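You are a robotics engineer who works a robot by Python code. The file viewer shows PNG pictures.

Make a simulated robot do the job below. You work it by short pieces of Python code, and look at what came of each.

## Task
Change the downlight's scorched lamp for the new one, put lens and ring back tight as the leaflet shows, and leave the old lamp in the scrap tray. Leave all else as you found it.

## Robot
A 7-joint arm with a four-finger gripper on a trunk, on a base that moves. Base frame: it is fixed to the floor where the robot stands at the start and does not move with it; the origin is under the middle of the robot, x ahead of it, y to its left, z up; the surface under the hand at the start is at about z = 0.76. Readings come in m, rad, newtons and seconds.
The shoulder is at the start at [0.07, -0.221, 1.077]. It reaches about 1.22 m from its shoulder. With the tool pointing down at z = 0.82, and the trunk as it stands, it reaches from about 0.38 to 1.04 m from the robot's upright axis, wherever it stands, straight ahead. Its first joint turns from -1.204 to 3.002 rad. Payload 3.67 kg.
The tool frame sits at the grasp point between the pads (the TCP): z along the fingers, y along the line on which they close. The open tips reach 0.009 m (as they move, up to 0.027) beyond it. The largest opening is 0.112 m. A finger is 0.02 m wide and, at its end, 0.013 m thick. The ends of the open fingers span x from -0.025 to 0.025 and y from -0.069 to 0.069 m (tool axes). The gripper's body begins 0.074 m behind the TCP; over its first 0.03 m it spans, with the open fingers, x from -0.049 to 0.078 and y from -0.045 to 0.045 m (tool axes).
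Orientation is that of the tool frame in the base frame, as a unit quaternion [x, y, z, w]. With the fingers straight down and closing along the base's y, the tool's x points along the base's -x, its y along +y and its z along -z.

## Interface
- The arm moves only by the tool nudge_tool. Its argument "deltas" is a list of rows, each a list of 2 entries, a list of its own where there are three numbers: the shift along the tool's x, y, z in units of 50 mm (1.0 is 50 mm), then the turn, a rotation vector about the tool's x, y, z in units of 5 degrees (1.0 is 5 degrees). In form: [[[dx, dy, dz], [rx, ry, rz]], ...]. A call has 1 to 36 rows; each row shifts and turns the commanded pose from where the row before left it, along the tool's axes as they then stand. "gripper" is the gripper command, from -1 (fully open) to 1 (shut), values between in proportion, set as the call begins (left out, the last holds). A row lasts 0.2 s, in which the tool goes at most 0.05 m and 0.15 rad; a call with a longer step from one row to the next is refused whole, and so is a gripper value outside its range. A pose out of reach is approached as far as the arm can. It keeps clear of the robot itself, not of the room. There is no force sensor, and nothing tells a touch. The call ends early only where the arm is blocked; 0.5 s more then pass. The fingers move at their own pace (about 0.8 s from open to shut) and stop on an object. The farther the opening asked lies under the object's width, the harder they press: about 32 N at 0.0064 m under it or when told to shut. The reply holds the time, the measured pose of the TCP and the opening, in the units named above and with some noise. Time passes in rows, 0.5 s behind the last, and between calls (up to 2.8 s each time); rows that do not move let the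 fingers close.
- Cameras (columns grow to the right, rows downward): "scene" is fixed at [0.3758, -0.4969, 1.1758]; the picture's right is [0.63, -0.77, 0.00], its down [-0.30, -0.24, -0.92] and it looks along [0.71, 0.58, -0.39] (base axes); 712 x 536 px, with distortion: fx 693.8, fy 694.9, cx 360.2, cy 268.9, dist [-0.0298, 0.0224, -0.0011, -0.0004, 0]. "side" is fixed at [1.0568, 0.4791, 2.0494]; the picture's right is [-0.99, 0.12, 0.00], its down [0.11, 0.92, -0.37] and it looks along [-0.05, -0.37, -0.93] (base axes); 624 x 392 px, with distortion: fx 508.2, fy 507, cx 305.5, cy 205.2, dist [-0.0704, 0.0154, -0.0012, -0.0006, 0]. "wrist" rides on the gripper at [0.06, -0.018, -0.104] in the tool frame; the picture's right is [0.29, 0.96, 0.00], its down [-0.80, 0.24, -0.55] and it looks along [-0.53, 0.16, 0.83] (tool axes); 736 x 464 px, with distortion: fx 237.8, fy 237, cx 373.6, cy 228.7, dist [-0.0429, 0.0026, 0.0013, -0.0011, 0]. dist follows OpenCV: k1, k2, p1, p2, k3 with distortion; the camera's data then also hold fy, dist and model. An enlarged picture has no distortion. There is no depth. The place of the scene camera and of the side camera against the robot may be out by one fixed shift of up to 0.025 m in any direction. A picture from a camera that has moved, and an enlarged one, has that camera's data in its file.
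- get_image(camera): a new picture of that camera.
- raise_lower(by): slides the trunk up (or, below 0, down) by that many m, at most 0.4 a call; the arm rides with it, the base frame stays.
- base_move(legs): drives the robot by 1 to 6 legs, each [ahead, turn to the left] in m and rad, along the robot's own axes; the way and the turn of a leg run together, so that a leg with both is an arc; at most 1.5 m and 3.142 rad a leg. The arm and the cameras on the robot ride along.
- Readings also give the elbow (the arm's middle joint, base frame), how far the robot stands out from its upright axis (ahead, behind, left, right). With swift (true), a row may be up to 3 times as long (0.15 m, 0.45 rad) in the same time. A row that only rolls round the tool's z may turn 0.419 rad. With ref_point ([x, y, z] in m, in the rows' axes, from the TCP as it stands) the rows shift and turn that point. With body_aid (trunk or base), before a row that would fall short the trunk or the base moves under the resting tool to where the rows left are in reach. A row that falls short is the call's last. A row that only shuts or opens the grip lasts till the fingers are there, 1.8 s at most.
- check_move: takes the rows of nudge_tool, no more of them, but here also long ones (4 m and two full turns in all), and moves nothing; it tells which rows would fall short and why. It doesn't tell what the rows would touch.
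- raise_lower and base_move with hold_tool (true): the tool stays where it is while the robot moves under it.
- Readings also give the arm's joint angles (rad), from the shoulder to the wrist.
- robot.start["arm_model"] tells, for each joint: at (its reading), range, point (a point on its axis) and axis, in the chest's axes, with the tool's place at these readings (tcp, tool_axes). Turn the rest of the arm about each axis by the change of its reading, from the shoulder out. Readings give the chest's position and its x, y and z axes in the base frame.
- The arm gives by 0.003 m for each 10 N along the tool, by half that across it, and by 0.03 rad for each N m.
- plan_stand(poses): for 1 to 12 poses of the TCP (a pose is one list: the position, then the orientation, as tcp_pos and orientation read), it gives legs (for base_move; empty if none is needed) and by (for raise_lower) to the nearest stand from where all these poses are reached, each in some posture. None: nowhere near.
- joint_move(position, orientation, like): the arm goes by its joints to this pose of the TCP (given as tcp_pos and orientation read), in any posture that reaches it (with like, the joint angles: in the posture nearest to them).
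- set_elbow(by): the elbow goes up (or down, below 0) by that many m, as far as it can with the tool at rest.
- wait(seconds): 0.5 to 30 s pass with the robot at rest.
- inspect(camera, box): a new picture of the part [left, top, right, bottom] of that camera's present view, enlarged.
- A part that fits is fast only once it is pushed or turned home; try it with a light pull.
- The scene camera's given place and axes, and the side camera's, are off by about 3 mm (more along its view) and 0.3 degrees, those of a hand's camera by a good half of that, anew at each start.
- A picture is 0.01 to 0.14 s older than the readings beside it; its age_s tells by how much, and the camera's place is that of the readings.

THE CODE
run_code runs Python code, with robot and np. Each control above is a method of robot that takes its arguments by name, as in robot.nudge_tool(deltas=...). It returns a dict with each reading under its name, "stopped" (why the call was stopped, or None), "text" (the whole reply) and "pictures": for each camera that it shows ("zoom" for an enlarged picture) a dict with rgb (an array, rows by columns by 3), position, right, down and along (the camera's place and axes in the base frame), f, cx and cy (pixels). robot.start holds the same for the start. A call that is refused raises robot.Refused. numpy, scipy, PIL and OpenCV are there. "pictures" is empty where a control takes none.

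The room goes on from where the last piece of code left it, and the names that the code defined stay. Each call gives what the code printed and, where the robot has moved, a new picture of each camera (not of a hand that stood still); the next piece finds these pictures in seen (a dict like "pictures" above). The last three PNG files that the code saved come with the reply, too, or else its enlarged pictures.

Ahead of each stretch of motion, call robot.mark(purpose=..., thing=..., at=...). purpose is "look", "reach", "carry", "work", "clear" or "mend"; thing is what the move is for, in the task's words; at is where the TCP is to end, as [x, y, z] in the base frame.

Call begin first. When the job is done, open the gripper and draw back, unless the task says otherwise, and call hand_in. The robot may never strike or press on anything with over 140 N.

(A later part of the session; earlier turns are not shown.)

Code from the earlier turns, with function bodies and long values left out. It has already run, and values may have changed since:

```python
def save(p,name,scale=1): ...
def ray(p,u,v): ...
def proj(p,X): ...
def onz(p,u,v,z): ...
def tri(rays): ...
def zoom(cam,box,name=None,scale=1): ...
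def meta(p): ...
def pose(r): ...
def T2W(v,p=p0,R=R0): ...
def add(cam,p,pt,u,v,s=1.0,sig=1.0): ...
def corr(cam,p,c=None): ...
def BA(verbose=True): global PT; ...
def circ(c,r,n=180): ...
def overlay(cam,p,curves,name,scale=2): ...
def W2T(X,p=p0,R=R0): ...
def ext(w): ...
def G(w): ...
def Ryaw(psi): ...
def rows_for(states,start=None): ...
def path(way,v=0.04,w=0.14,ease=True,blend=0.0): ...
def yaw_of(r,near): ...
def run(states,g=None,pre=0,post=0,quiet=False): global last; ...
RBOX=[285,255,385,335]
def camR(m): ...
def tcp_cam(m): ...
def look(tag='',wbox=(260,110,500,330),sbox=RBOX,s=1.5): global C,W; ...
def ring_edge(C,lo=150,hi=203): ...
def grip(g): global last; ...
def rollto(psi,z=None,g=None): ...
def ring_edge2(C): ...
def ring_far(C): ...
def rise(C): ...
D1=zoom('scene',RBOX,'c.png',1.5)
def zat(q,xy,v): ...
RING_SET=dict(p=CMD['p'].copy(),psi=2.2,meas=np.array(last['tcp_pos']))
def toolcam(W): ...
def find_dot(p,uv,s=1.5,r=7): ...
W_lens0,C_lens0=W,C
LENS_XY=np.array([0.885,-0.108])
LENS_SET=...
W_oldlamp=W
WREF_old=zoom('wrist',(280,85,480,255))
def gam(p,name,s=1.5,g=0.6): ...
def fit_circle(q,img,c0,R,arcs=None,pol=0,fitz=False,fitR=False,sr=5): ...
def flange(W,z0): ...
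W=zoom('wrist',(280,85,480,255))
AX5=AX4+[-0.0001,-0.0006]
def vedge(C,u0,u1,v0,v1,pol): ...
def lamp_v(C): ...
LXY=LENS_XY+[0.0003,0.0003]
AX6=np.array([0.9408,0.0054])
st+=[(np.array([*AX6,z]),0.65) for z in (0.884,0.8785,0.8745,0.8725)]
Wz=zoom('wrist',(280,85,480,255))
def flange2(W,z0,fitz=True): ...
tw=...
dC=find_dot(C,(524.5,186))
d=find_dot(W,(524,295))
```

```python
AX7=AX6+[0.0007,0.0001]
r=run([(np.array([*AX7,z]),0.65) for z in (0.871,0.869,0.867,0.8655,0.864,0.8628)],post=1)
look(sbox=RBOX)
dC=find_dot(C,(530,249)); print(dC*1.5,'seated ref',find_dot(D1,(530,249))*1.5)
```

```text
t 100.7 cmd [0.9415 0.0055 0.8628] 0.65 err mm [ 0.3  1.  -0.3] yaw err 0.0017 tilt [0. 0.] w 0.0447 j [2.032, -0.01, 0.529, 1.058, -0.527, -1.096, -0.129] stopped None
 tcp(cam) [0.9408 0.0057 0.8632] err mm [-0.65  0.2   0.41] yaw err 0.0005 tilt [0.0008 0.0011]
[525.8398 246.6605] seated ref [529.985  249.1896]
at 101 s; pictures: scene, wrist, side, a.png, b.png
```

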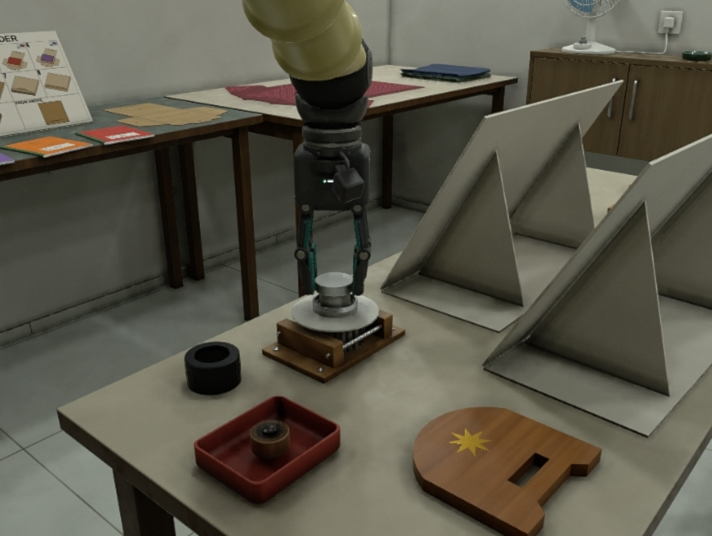

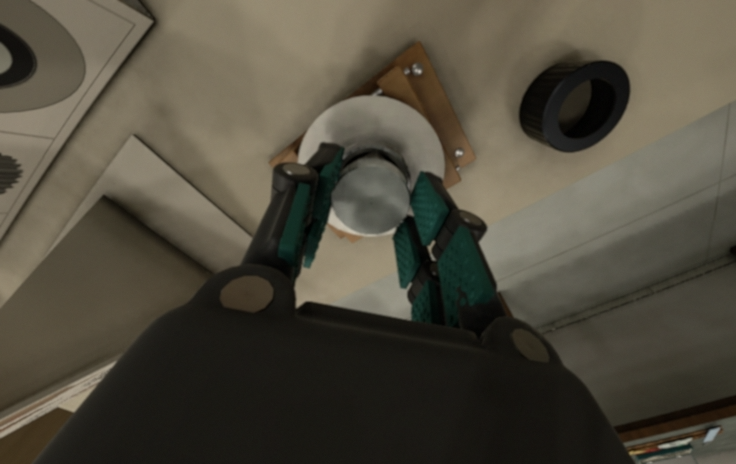

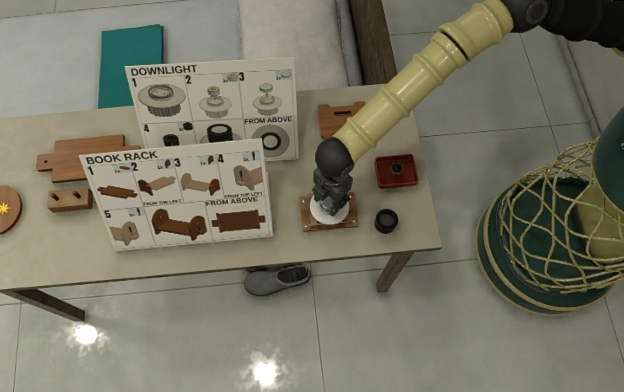

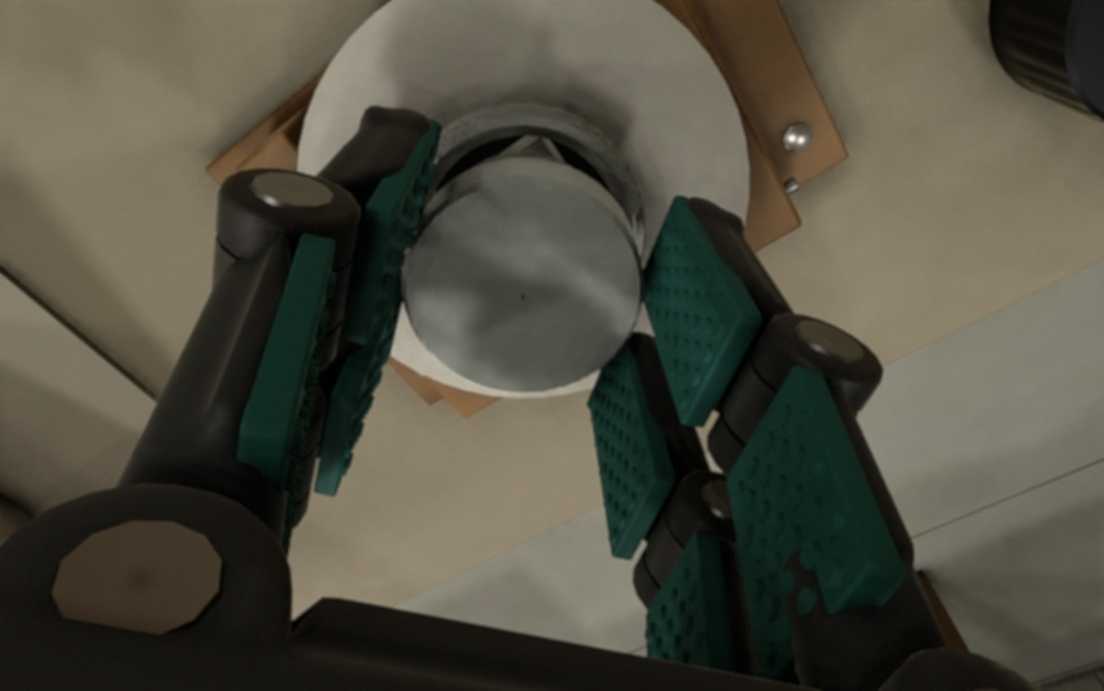

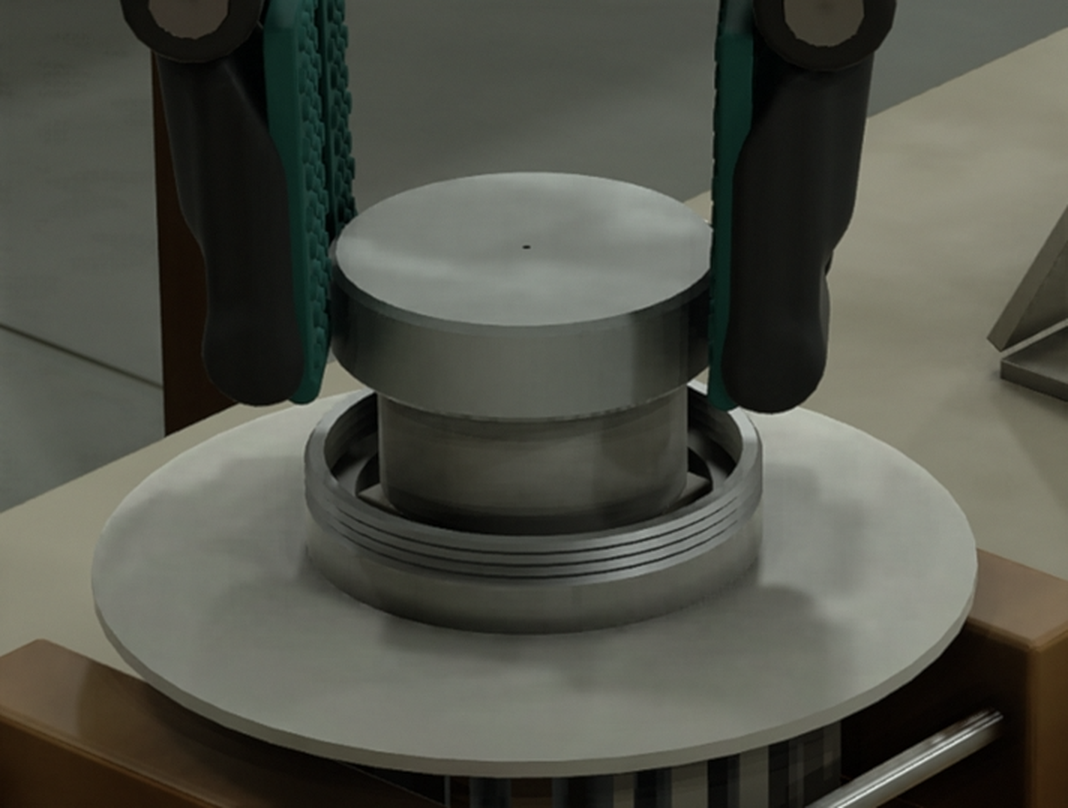

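```python
AX8=AX7+[-0.0002,-0.0008]
r=run([(np.array([*AX8,0.8626]),0.65)],post=1)
robot.mark(purpose='clear',thing='lens',at=[*map(float,AX8),0.89])
grip(G(0.074))
C=zoom('scene',RBOX,'c.png',1.5); print('lens dot',find_dot(C,(530,249))*1.5)
# ring on the table
Rz=zoom('scene',(175,330,250,400)); q=corr('scene',Rz)
print(fit_circle(q,Rz,[0.794,0.055,0.793],0.019,pol=0,sr=25))
overlay('scene',Rz,[circ([0.7945,0.0555,0.793],0.019,60),circ([0.7945,0.0555,0.793],0.0285,60),circ([0.7945,0.0555,0.760],0.0295,60)],'a.png',1.5)
print(RING_SET)
```

```text
t 101.2 cmd [0.9413 0.0047 0.8626] 0.65 err mm [0.3 0.2 1.5] yaw err 0.0011 tilt [ 0.0006 -0.0019] w 0.0447 j [2.032, -0.009, 0.529, 1.058, -0.527, -1.096, -0.129] stopped None
grip -0.321 t 101.9 w 0.0737 err [-0.2  0.5  0.1] None
lens dot [537.1908 249.4696]
(array([0.7957, 0.0577, 0.793 , 0.019 ]), 2.4214979238603727)
{'p': array([0.795 , 0.055 , 0.7925]), 'psi': 2.2, 'meas': array([0.7932, 0.0553, 0.7923])}
at 102 s; pictures: scene, wrist, side, c.png, a.png
```

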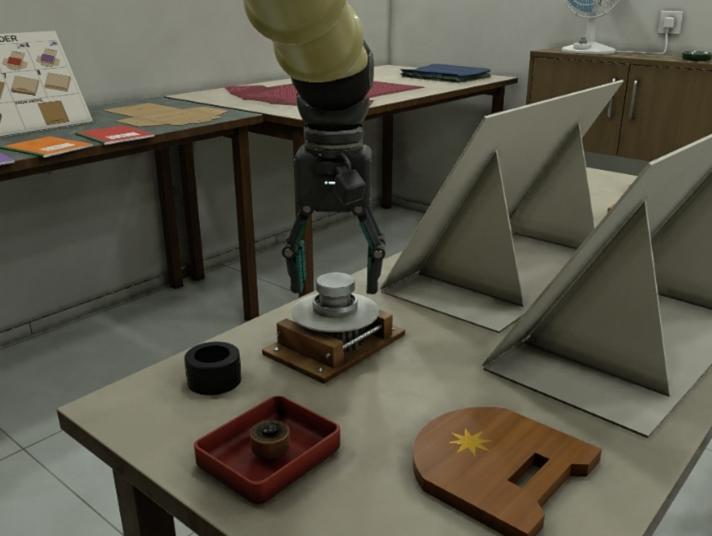

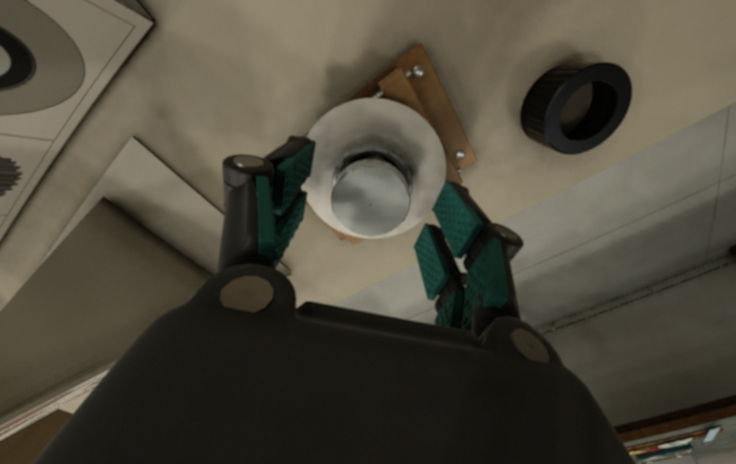

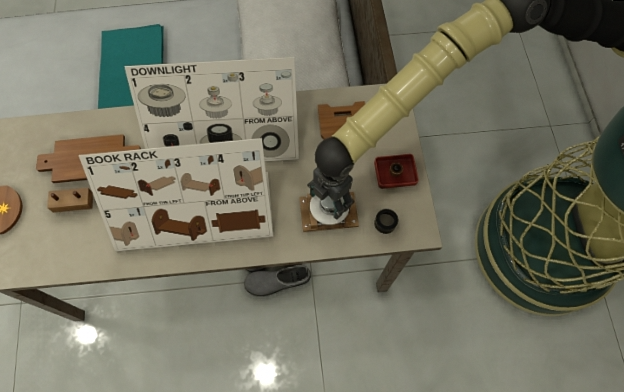

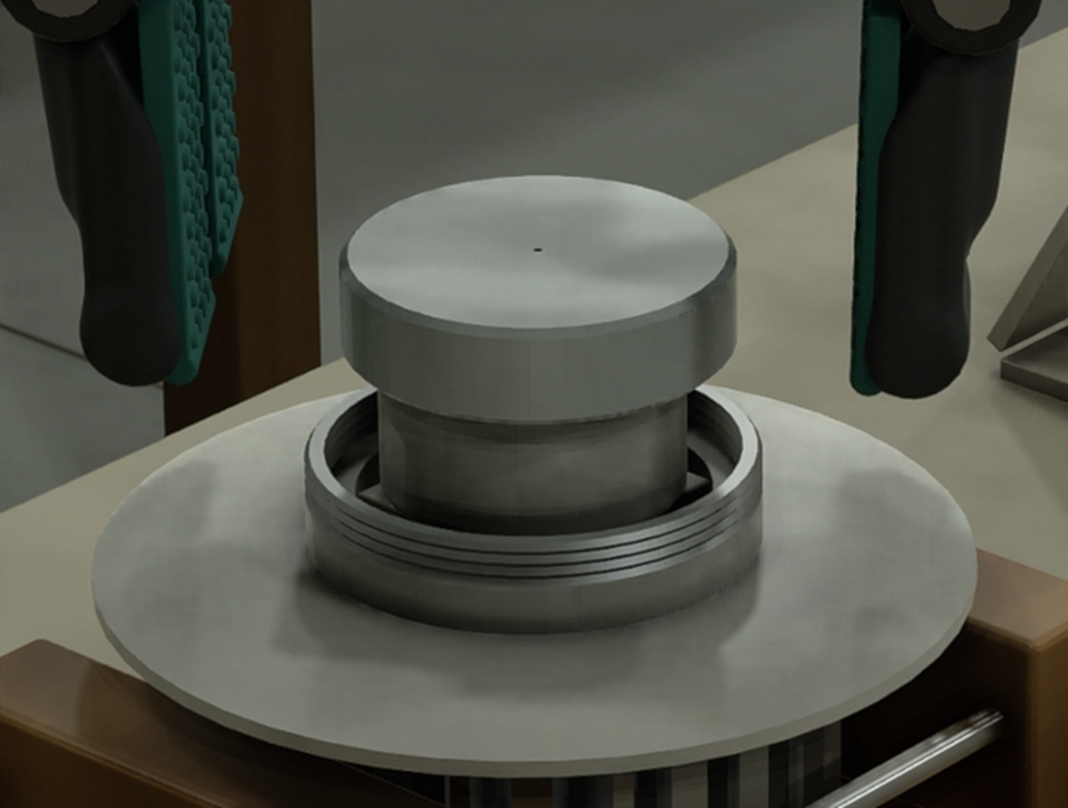

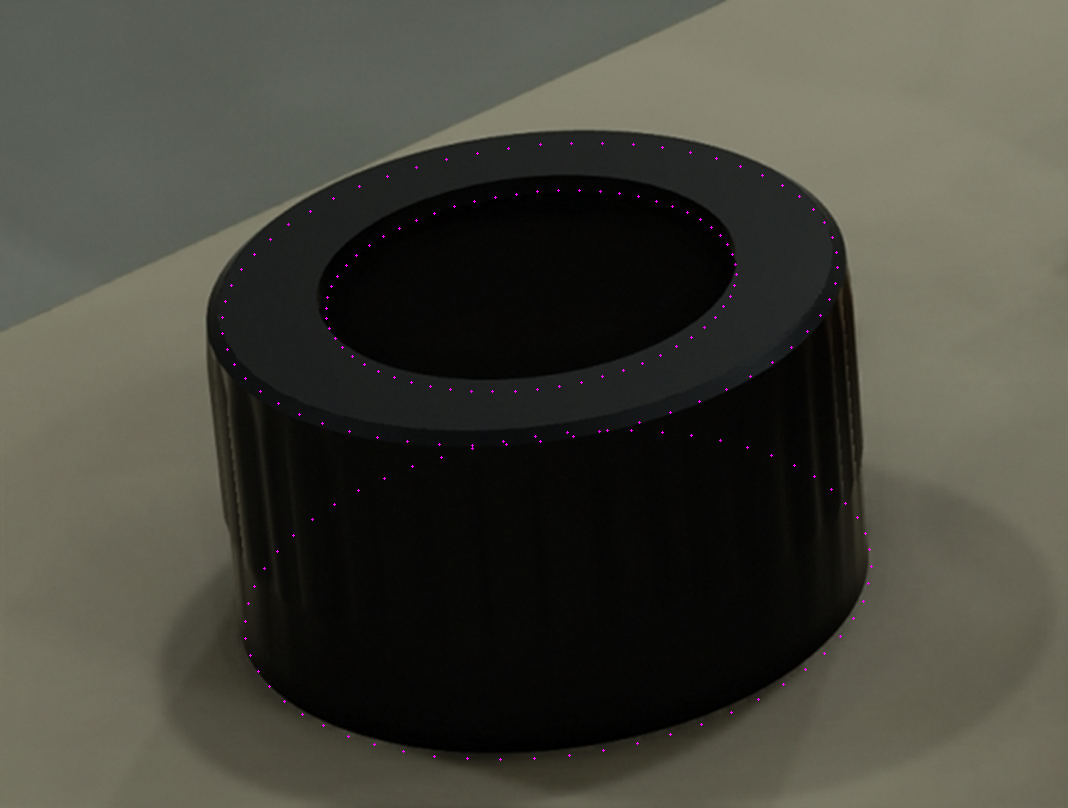

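```python
RXY=np.array([0.7948,0.0556])
robot.mark(purpose='reach',thing='ring',at=[*map(float,RXY),0.7915])
st=path([([*AX8,0.884],0.67),([0.91,0.016,0.893],0.92),([0.83,0.045,0.882],1.6),([*RXY,0.84],2.1),([*RXY,0.80],2.2)],v=0.028,blend=0.008)
st+=[(np.array([*RXY,z]),2.2) for z in (0.7945,0.7915)]
r=run(st)
look(sbox=(170,320,270,400))
tw=toolcam(W); print(fit_circle(tw,W,[0,0,-0.0015],0.019,pol=0,sr=8)); print(fit_circle(tw,W,[0,0,-0.0005],0.0295,arcs=[(40,150)],pol=1,sr=8))
```

```text
t 105.3 cmd [0.7948 0.0556 0.7915] 2.2 err mm [ 1.1  0.4 -0.1] yaw err 0.0036 tilt [-0.  0.] w 0.0737 j [2.039, 0.113, 0.742, 1.513, -0.929, -0.932, -1.229] stopped None
 tcp(cam) [0.7941 0.0557 0.7914] err mm [-0.71  0.1  -0.12] yaw err 0.0011 tilt [-0.0014  0.0014]
(array([-0.0011,  0.0004, -0.0015,  0.019 ]), 0.9832100507489068)
(array([-0.0018,  0.0007, -0.0005,  0.0295]), 0.042448410646049886)
at 105 s; pictures: scene, wrist, side, a.png, b.png
```

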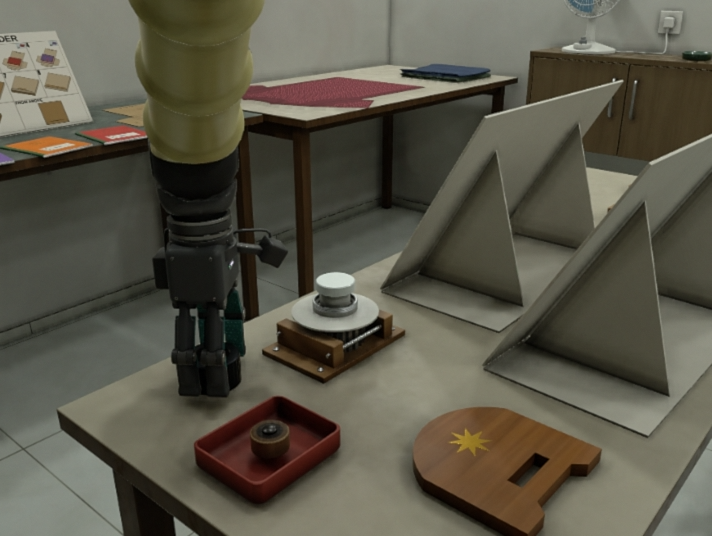

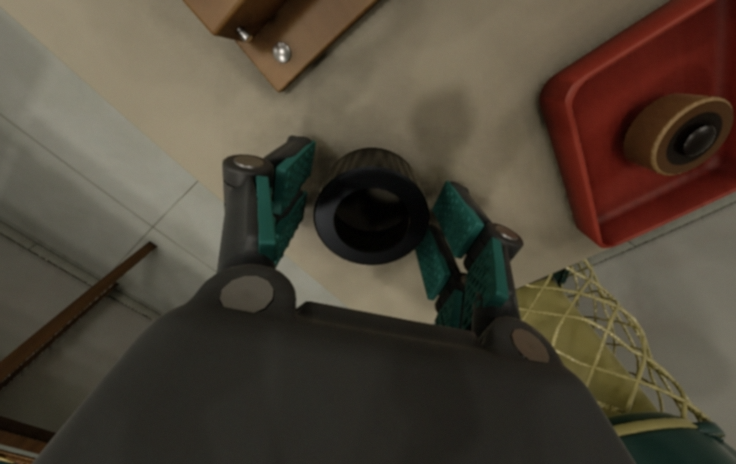

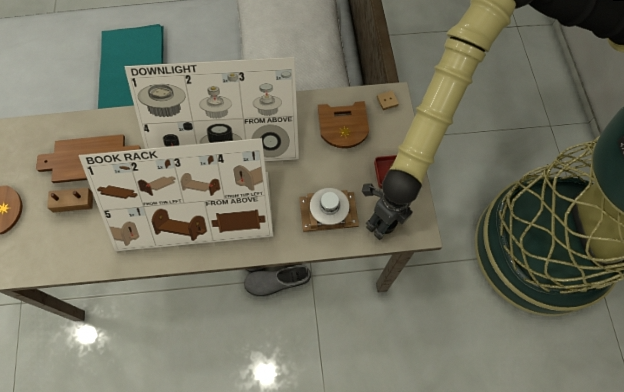

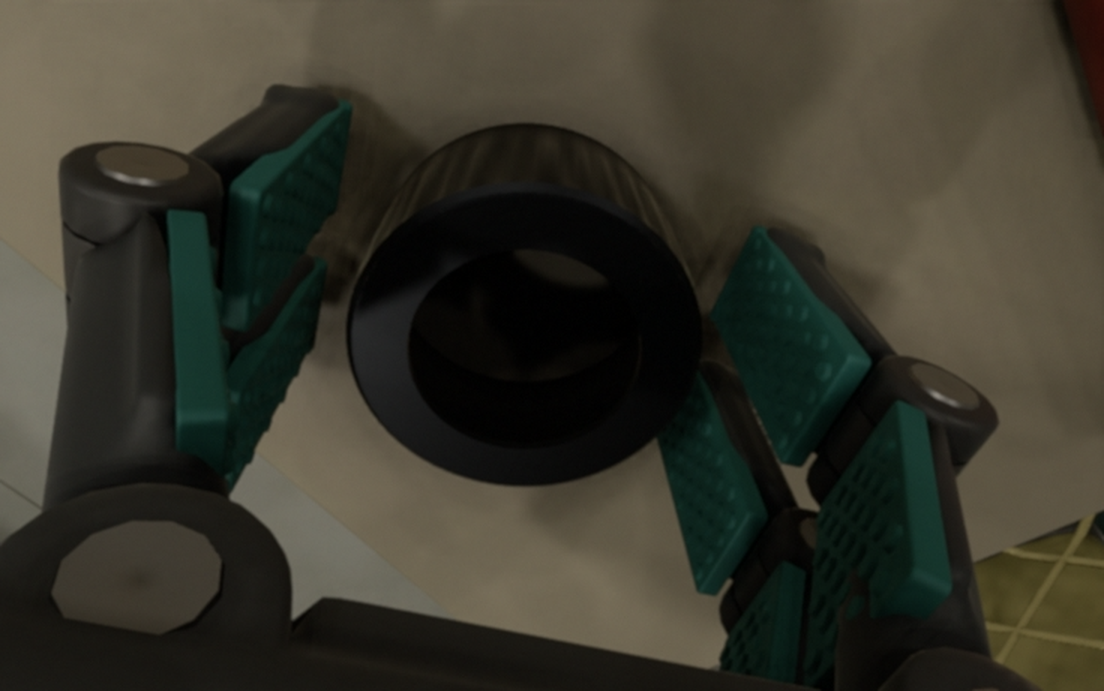

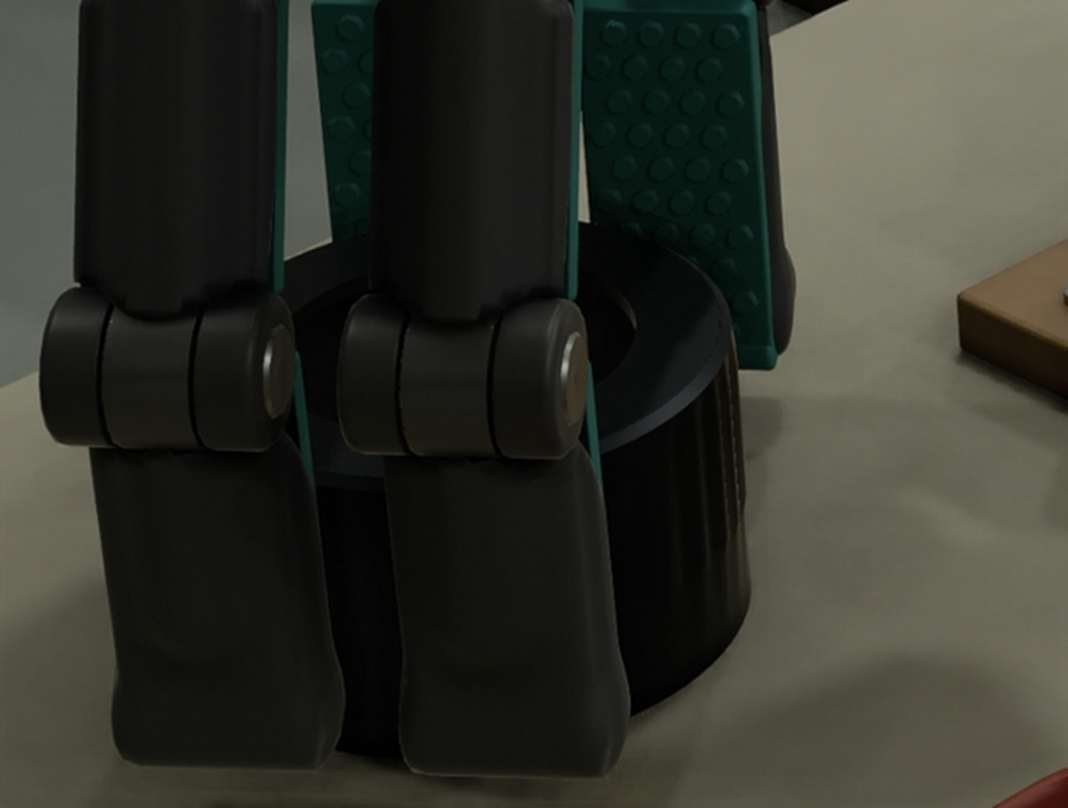

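```python
grip(1)
AXR=np.array([0.9413,0.0048])
robot.mark(purpose='carry',thing='ring onto the downlight',at=[*map(float,AXR),0.852])
st=path([([*RXY,0.85],2.45),([0.83,0.045,0.893],2.85),([0.925,0.010,0.903],3.52),([*AXR,0.90],3.66),([*AXR,0.893],3.68)],v=0.026,blend=0.008)
st+=[(np.array([*AXR,z]),3.68) for z in (0.886,0.879,0.873,0.869)]
for s in st: print(s[0],round(s[1],2))
print(robot.check_move(deltas=rows_for(st))['text'])
```

```text
grip 1 t 106.2 w 0.058 err [ 1.4  0.2 -0.3] None
[0.7948 0.0556 0.802 ] 2.25
[0.7948 0.0556 0.8221] 2.33
[0.7951 0.0555 0.8472] 2.44
[0.8058 0.0523 0.8634] 2.57
[0.8177 0.0487 0.878 ] 2.71
[0.8299 0.045  0.892 ] 2.85
[0.8485 0.0382 0.8949] 2.98
[0.8677 0.0311 0.897 ] 3.12
[0.8868 0.0241 0.899 ] 3.25
[0.906 0.017 0.901] 3.39
[0.925  0.0101 0.9027] 3.52
[0.9377 0.0059 0.9007] 3.63
[0.9413 0.0048 0.893 ] 3.68
[0.9413 0.0048 0.886 ] 3.68
[0.9413 0.0048 0.879 ] 3.68
[0.9413 0.0048 0.873 ] 3.68
[0.9413 0.0048 0.869 ] 3.68
every row is in reach
at 106 s; pictures: scene, wrist, side
```

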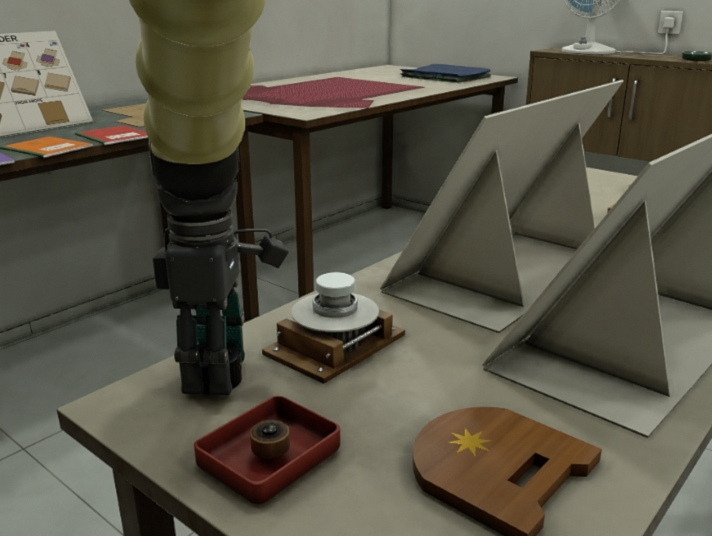

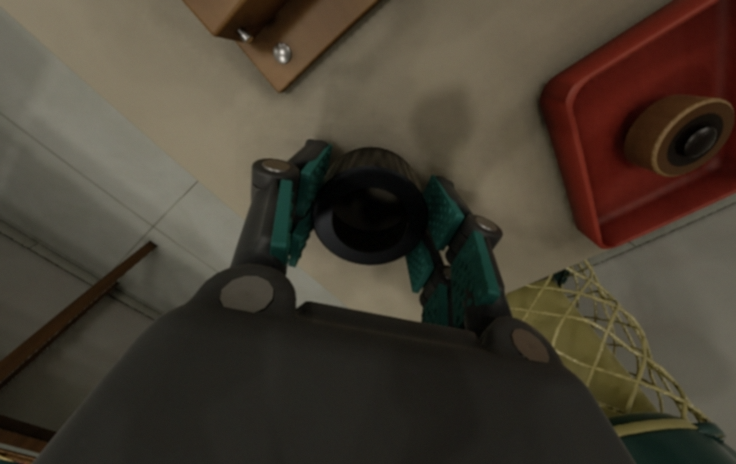

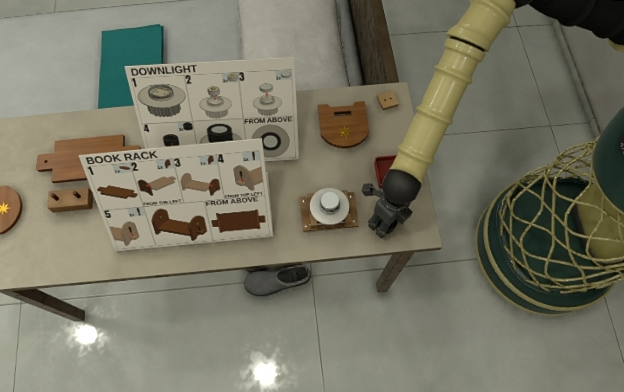

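```python
st=st[:-4]+[(np.array([*AXR,z]),3.68) for z in (0.8875,0.8835,0.882)]
r=run(st,post=1)
look(sbox=(285,235,385,335))
Wz=zoom('wrist',(280,85,480,255),'c.png',1.5); print('flange',flange2(Wz,0.075))
```

```text
t 109.9 cmd [0.9413 0.0048 0.882 ] 3.68 err mm [-0.3  0.8  0. ] yaw err 0.002 tilt [0.0039 0.0011] w 0.058 j [1.864, 0.178, 1.03, 1.051, -1.061, -1.325, -2.957] stopped None
 tcp(cam) [0.9416 0.004  0.8813] err mm [ 0.33 -0.8  -0.67] yaw err 0.0004 tilt [ 0.006  -0.0006]
flange (array([-0.0012, -0.0012,  0.0742,  0.052 ]), 0.19472323857173934)
at 110 s; pictures: scene, wrist, side, a.png, b.png, c.png
```

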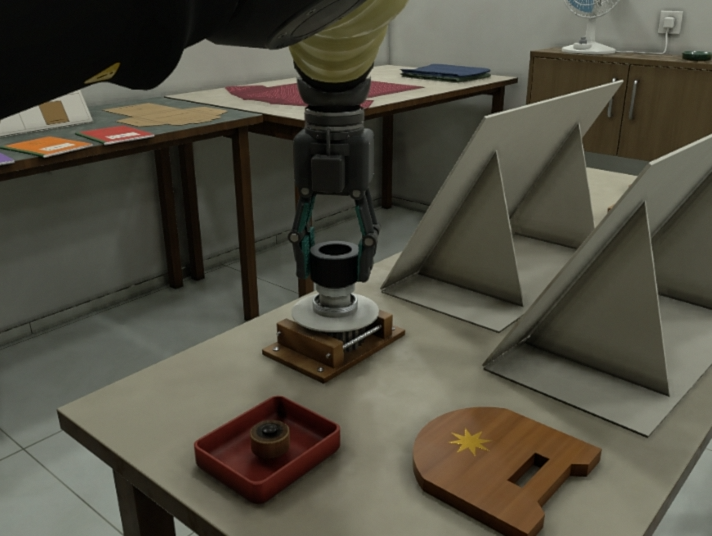

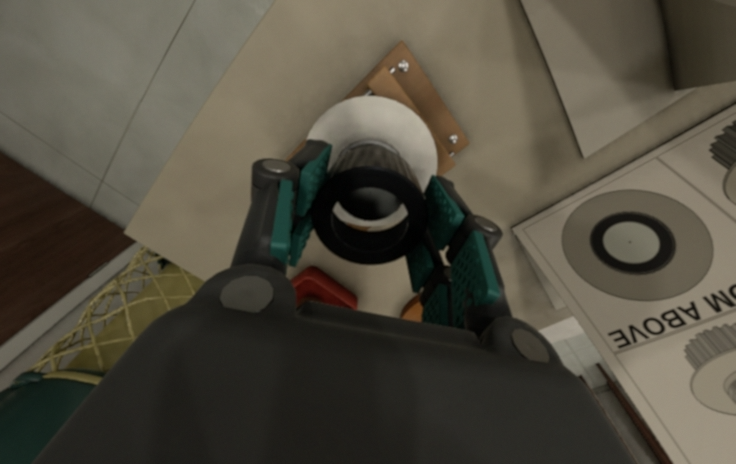

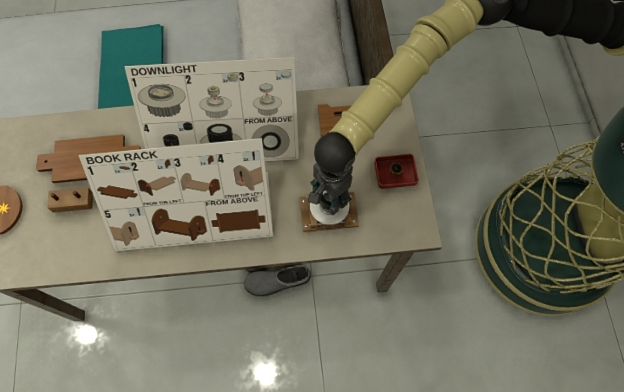

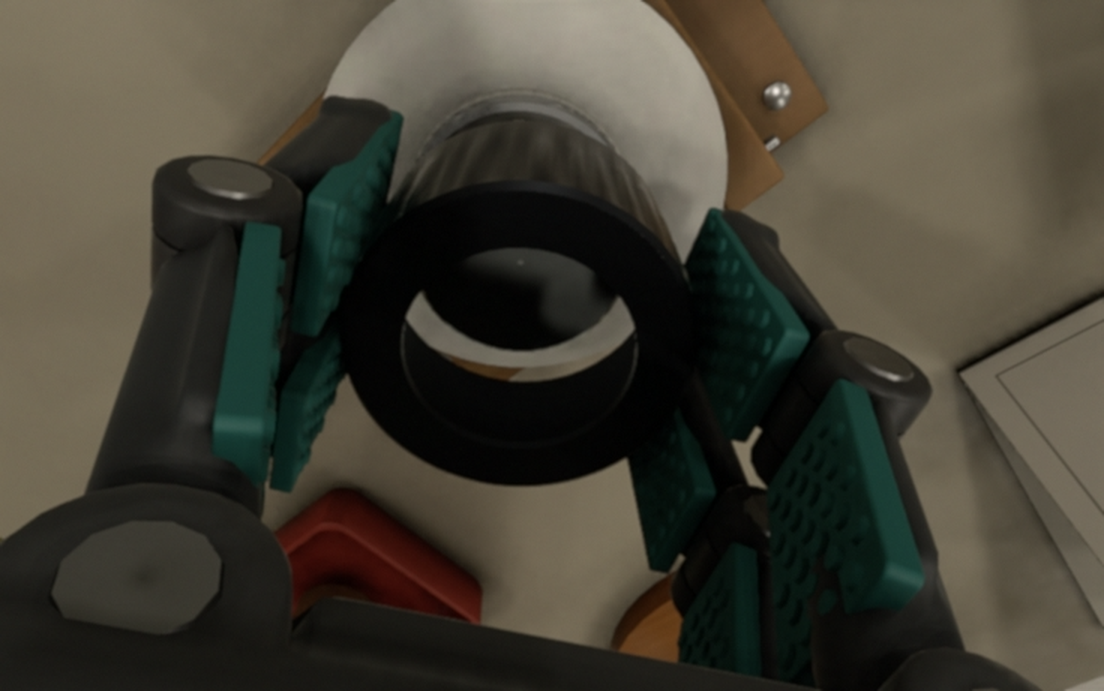

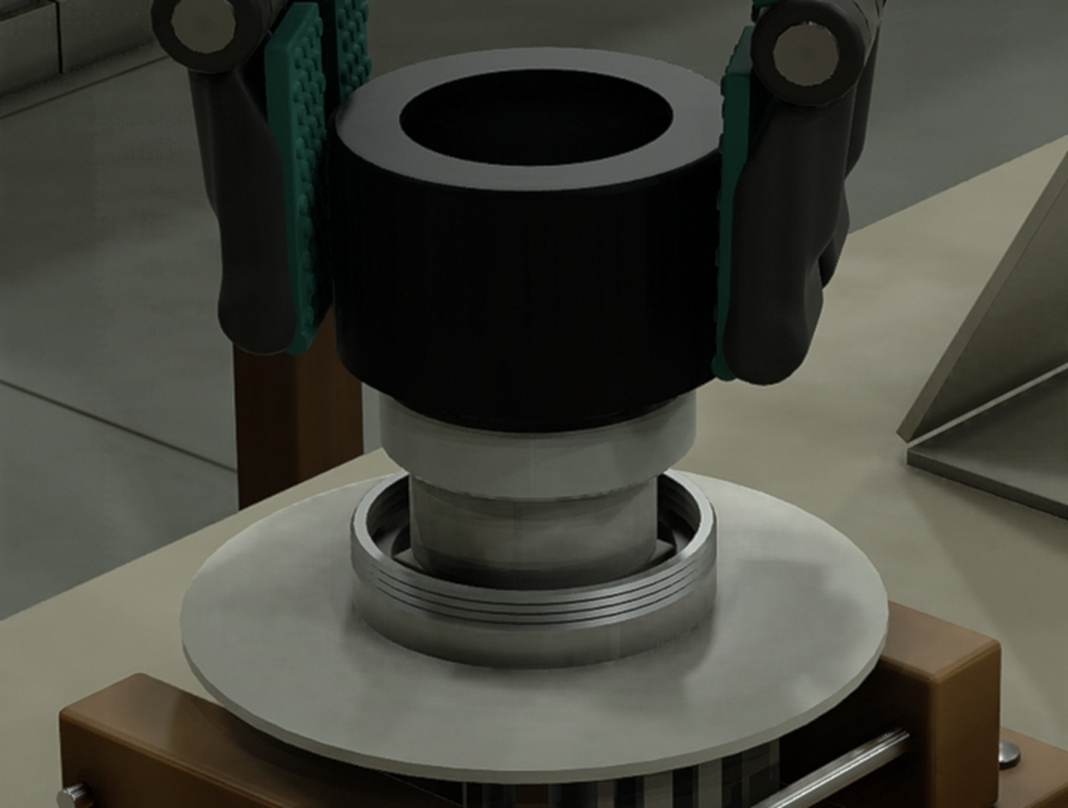

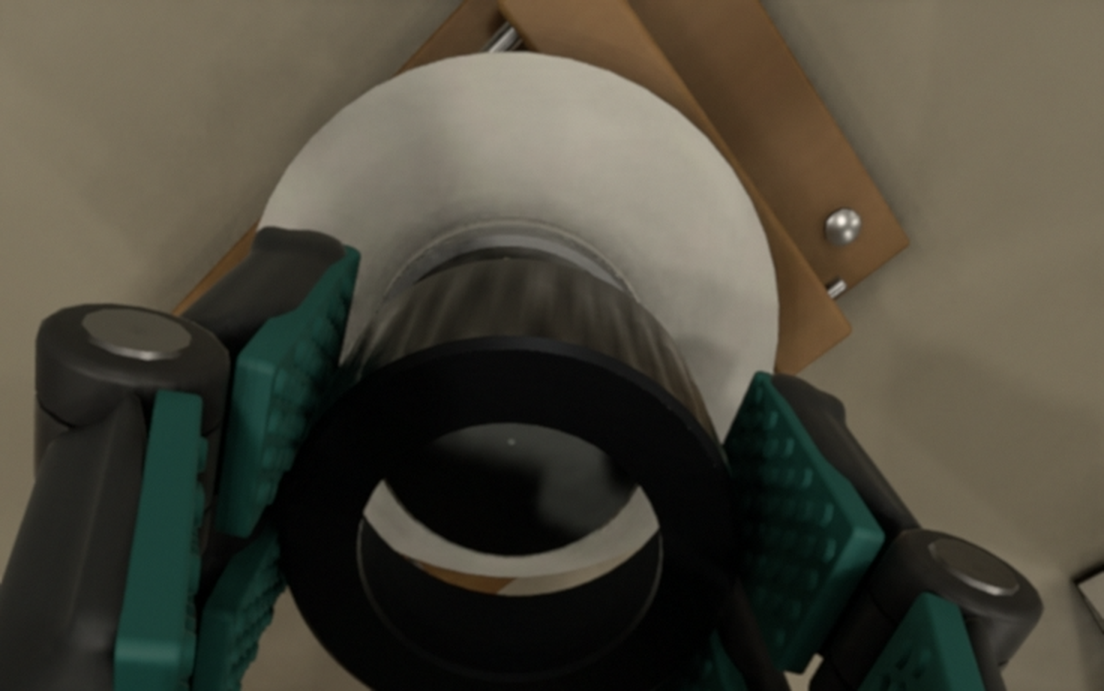

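```python
def axis_off(Wz,z0,zlevel=0.031):
    x,e=flange2(Wz,z0); pc,Rc=tcp_cam(Wz); tl=Rc.inv().apply([0,0,-1])
    o=x[:2]+(zlevel-x[2])*tl[:2]-[0.0001,-0.0002]
    return Rc.apply([*o,0])[:2],x[2],e
o,zf,e=axis_off(Wz,0.075); print(o*1e3,zf)
AXR2=AXR+o*0.8
r=run([(np.array([*AXR2,z]),3.68) for z in (0.879,0.874,0.868,0.862,0.858,0.856)],post=1)
look(sbox=RBOX); Wz=zoom('wrist',(280,85,480,255)); o,zf,e=axis_off(Wz,0.05); print(o*1e3,zf,e,'rise',rise(C)*1e3)
```

```text
[-1.9026  0.2213] 0.07421731304046397
t 111.5 cmd [0.9398 0.005  0.856 ] 3.68 err mm [0.1 0.2 1.6] yaw err 0.002 tilt [0.0058 0.0016] w 0.058 j [1.845, 0.178, 1.014, 1.061, -1.066, -1.293, -2.95] stopped None
 tcp(cam) [0.9398 0.0039 0.8572] err mm [ 0.04 -1.12  1.16] yaw err 0.0009 tilt [ 0.0064 -0.0004]
[-0.017   0.2854] 0.05035484153940775 0.18596712258542727 rise 10.484760145302161
at 111 s; pictures: scene, wrist, side, a.png, b.png
```

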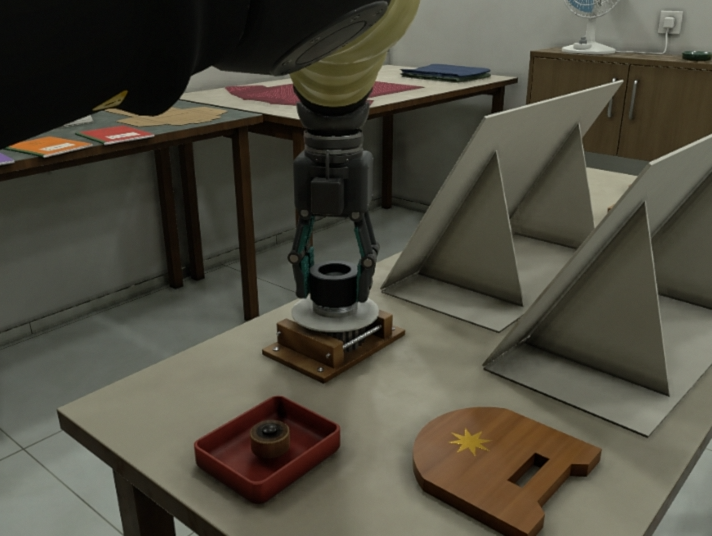

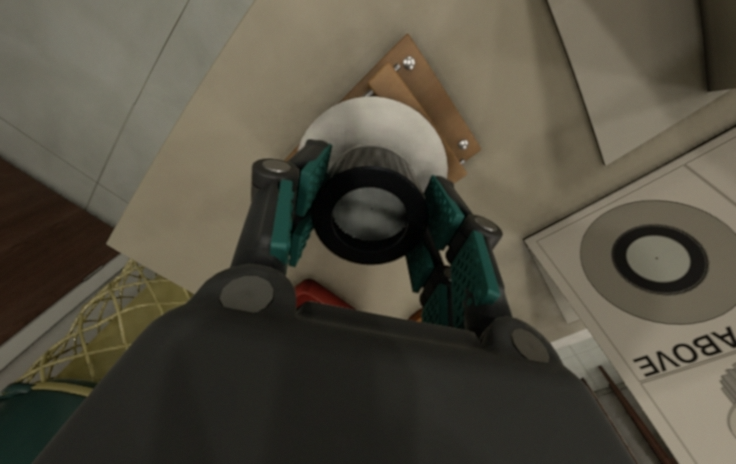

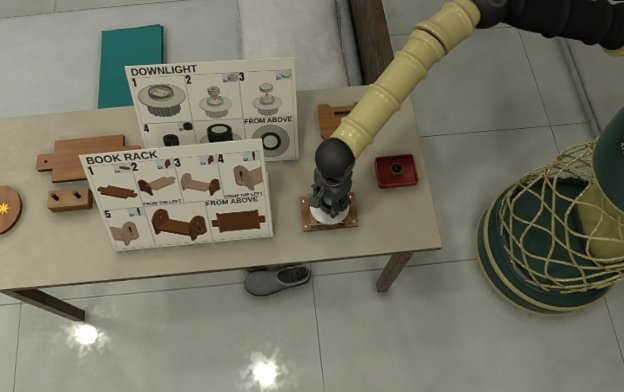

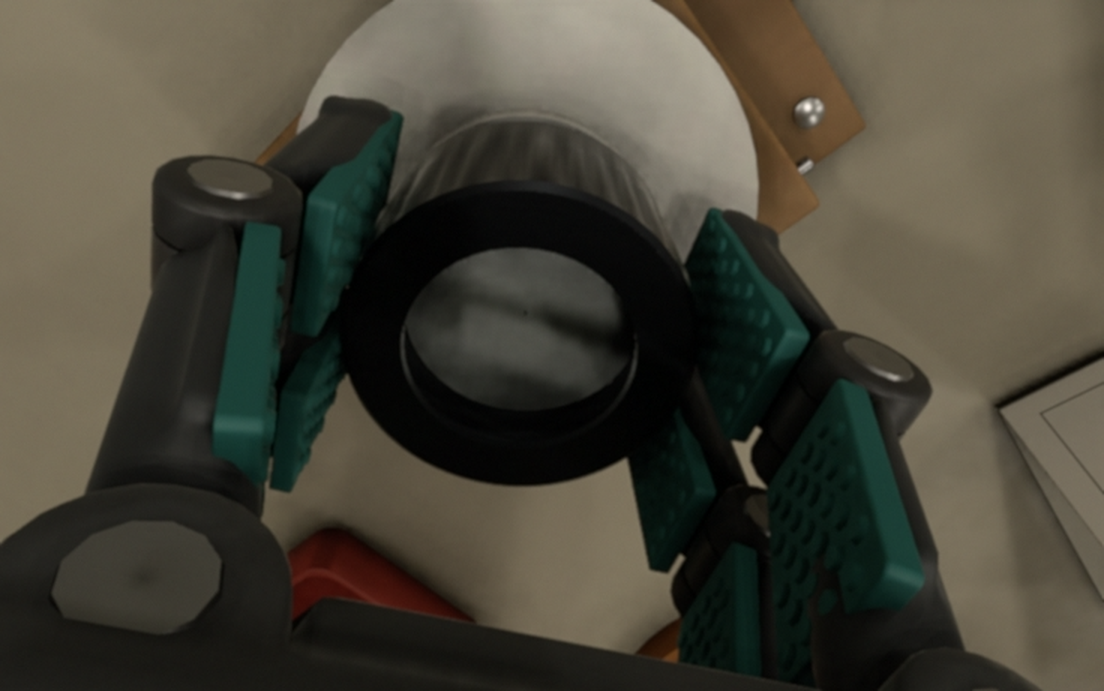

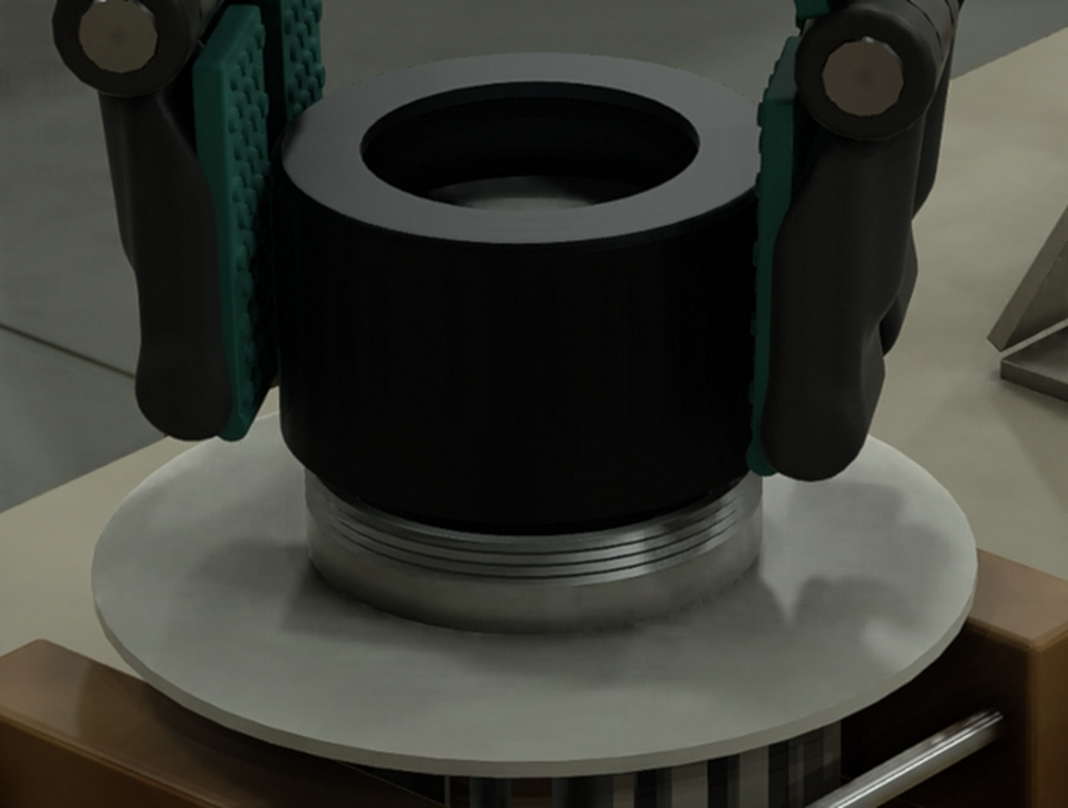

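```python
AXR3=AXR2+[0.0,0.0003]
r=run([(np.array([*AXR3,z]),3.68) for z in (0.8545,0.8525,0.8505,0.849,0.8478)],post=1)
look(sbox=RBOX); Wz=zoom('wrist',(280,85,480,255)); o,zf,e=axis_off(Wz,0.045); print(o*1e3,zf,e,'rise',rise(C)*1e3)
```

```text
t 112.7 cmd [0.9398 0.0053 0.8478] 3.68 err mm [1.2 0.4 2.5] yaw err 0.002 tilt [ 0.0025 -0.0014] w 0.058 j [1.838, 0.175, 1.012, 1.056, -1.066, -1.285, -2.951] stopped None
 tcp(cam) [0.9413 0.0055 0.8513] err mm [1.56 0.2  3.53] yaw err 0.002 tilt [ 0.0048 -0.0039]
[-0.7237 -0.6776] 0.04393771201416585 0.2535670348866057 rise 4.471853665053092
at 113 s; pictures: scene, wrist, side, a.png, b.png
```

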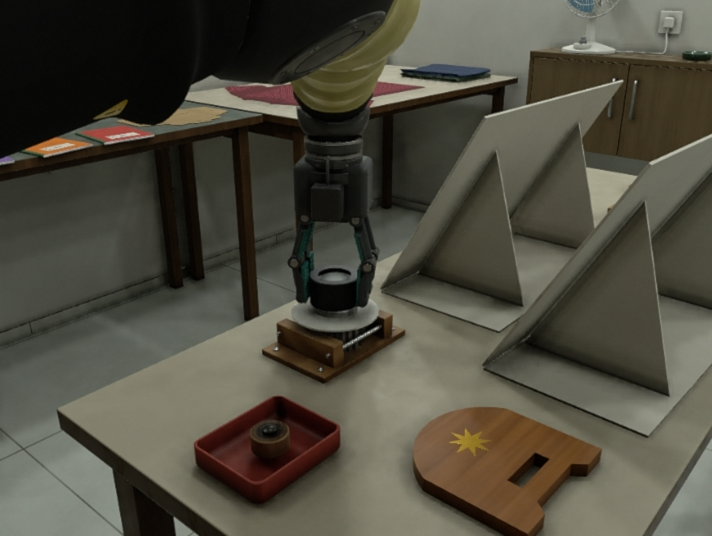

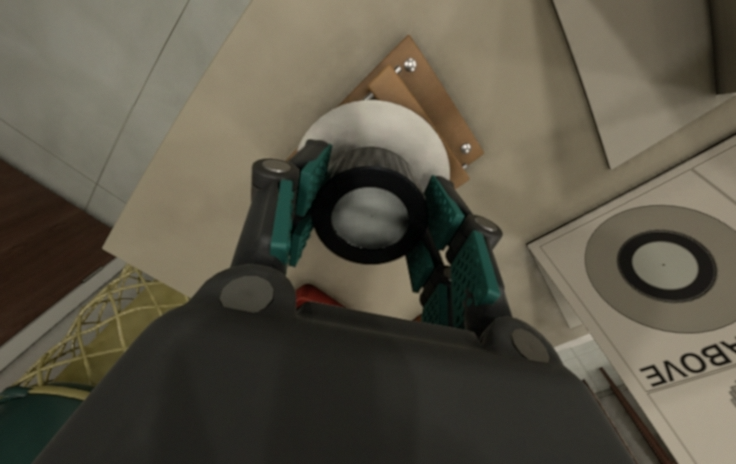

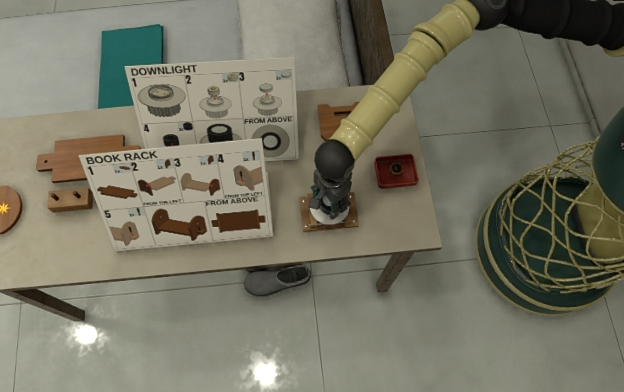

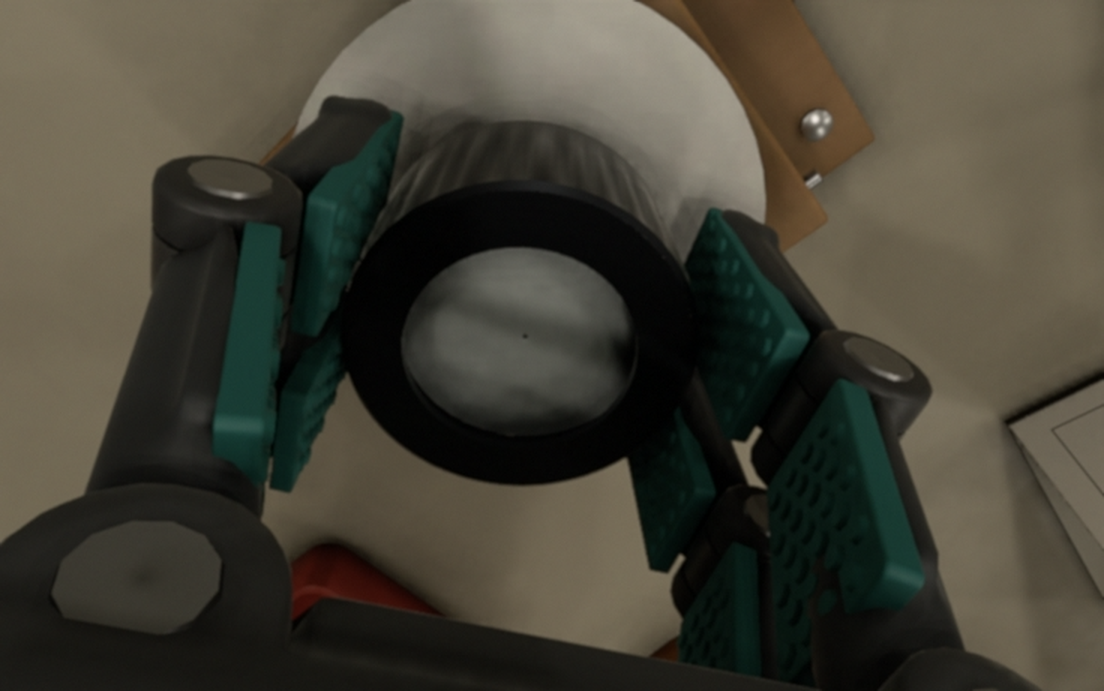

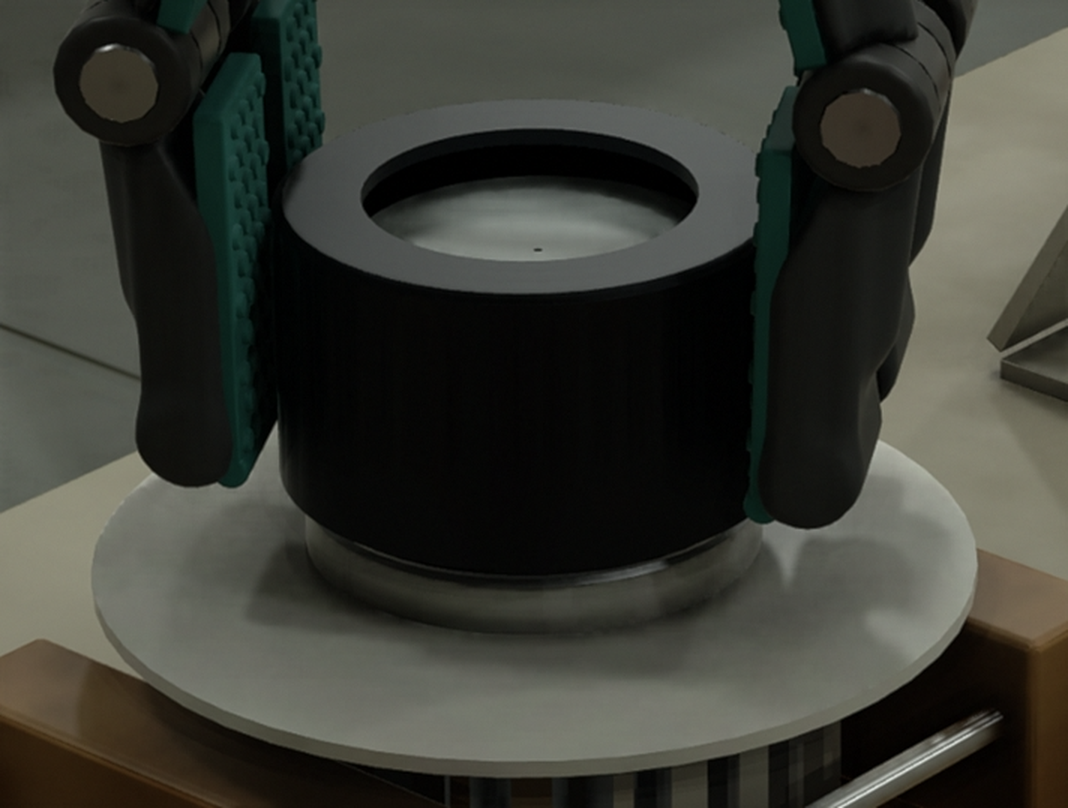

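```python
AXT=np.array([0.9405,0.0055])
robot.mark(purpose='work',thing='ring (screw tight)',at=[*map(float,AXT),0.846])
r=run(path([([*AXT,0.8475],0.65)],w=0.145))
look(sbox=RBOX); print('rise',rise(C)*1e3,'expected',4.47-3.03/2/np.pi*1.5)
```

```text
t 117.7 cmd [0.9405 0.0055 0.8475] 0.65 err mm [-0.4 -0.8  1. ] yaw err 0.0017 tilt [-0.0032  0.0032] w 0.058 j [2.0, 0.024, 0.599, 1.065, -0.628, -1.101, -0.082] stopped None
 tcp(cam) [0.9418 0.0045 0.8494] err mm [ 1.33 -1.01  1.89] yaw err 0.0035 tilt [-0.0044  0.0033]
rise 3.7436536425711906 expected 3.7466407836473357
at 118 s; pictures: scene, wrist, side, a.png, b.png
```

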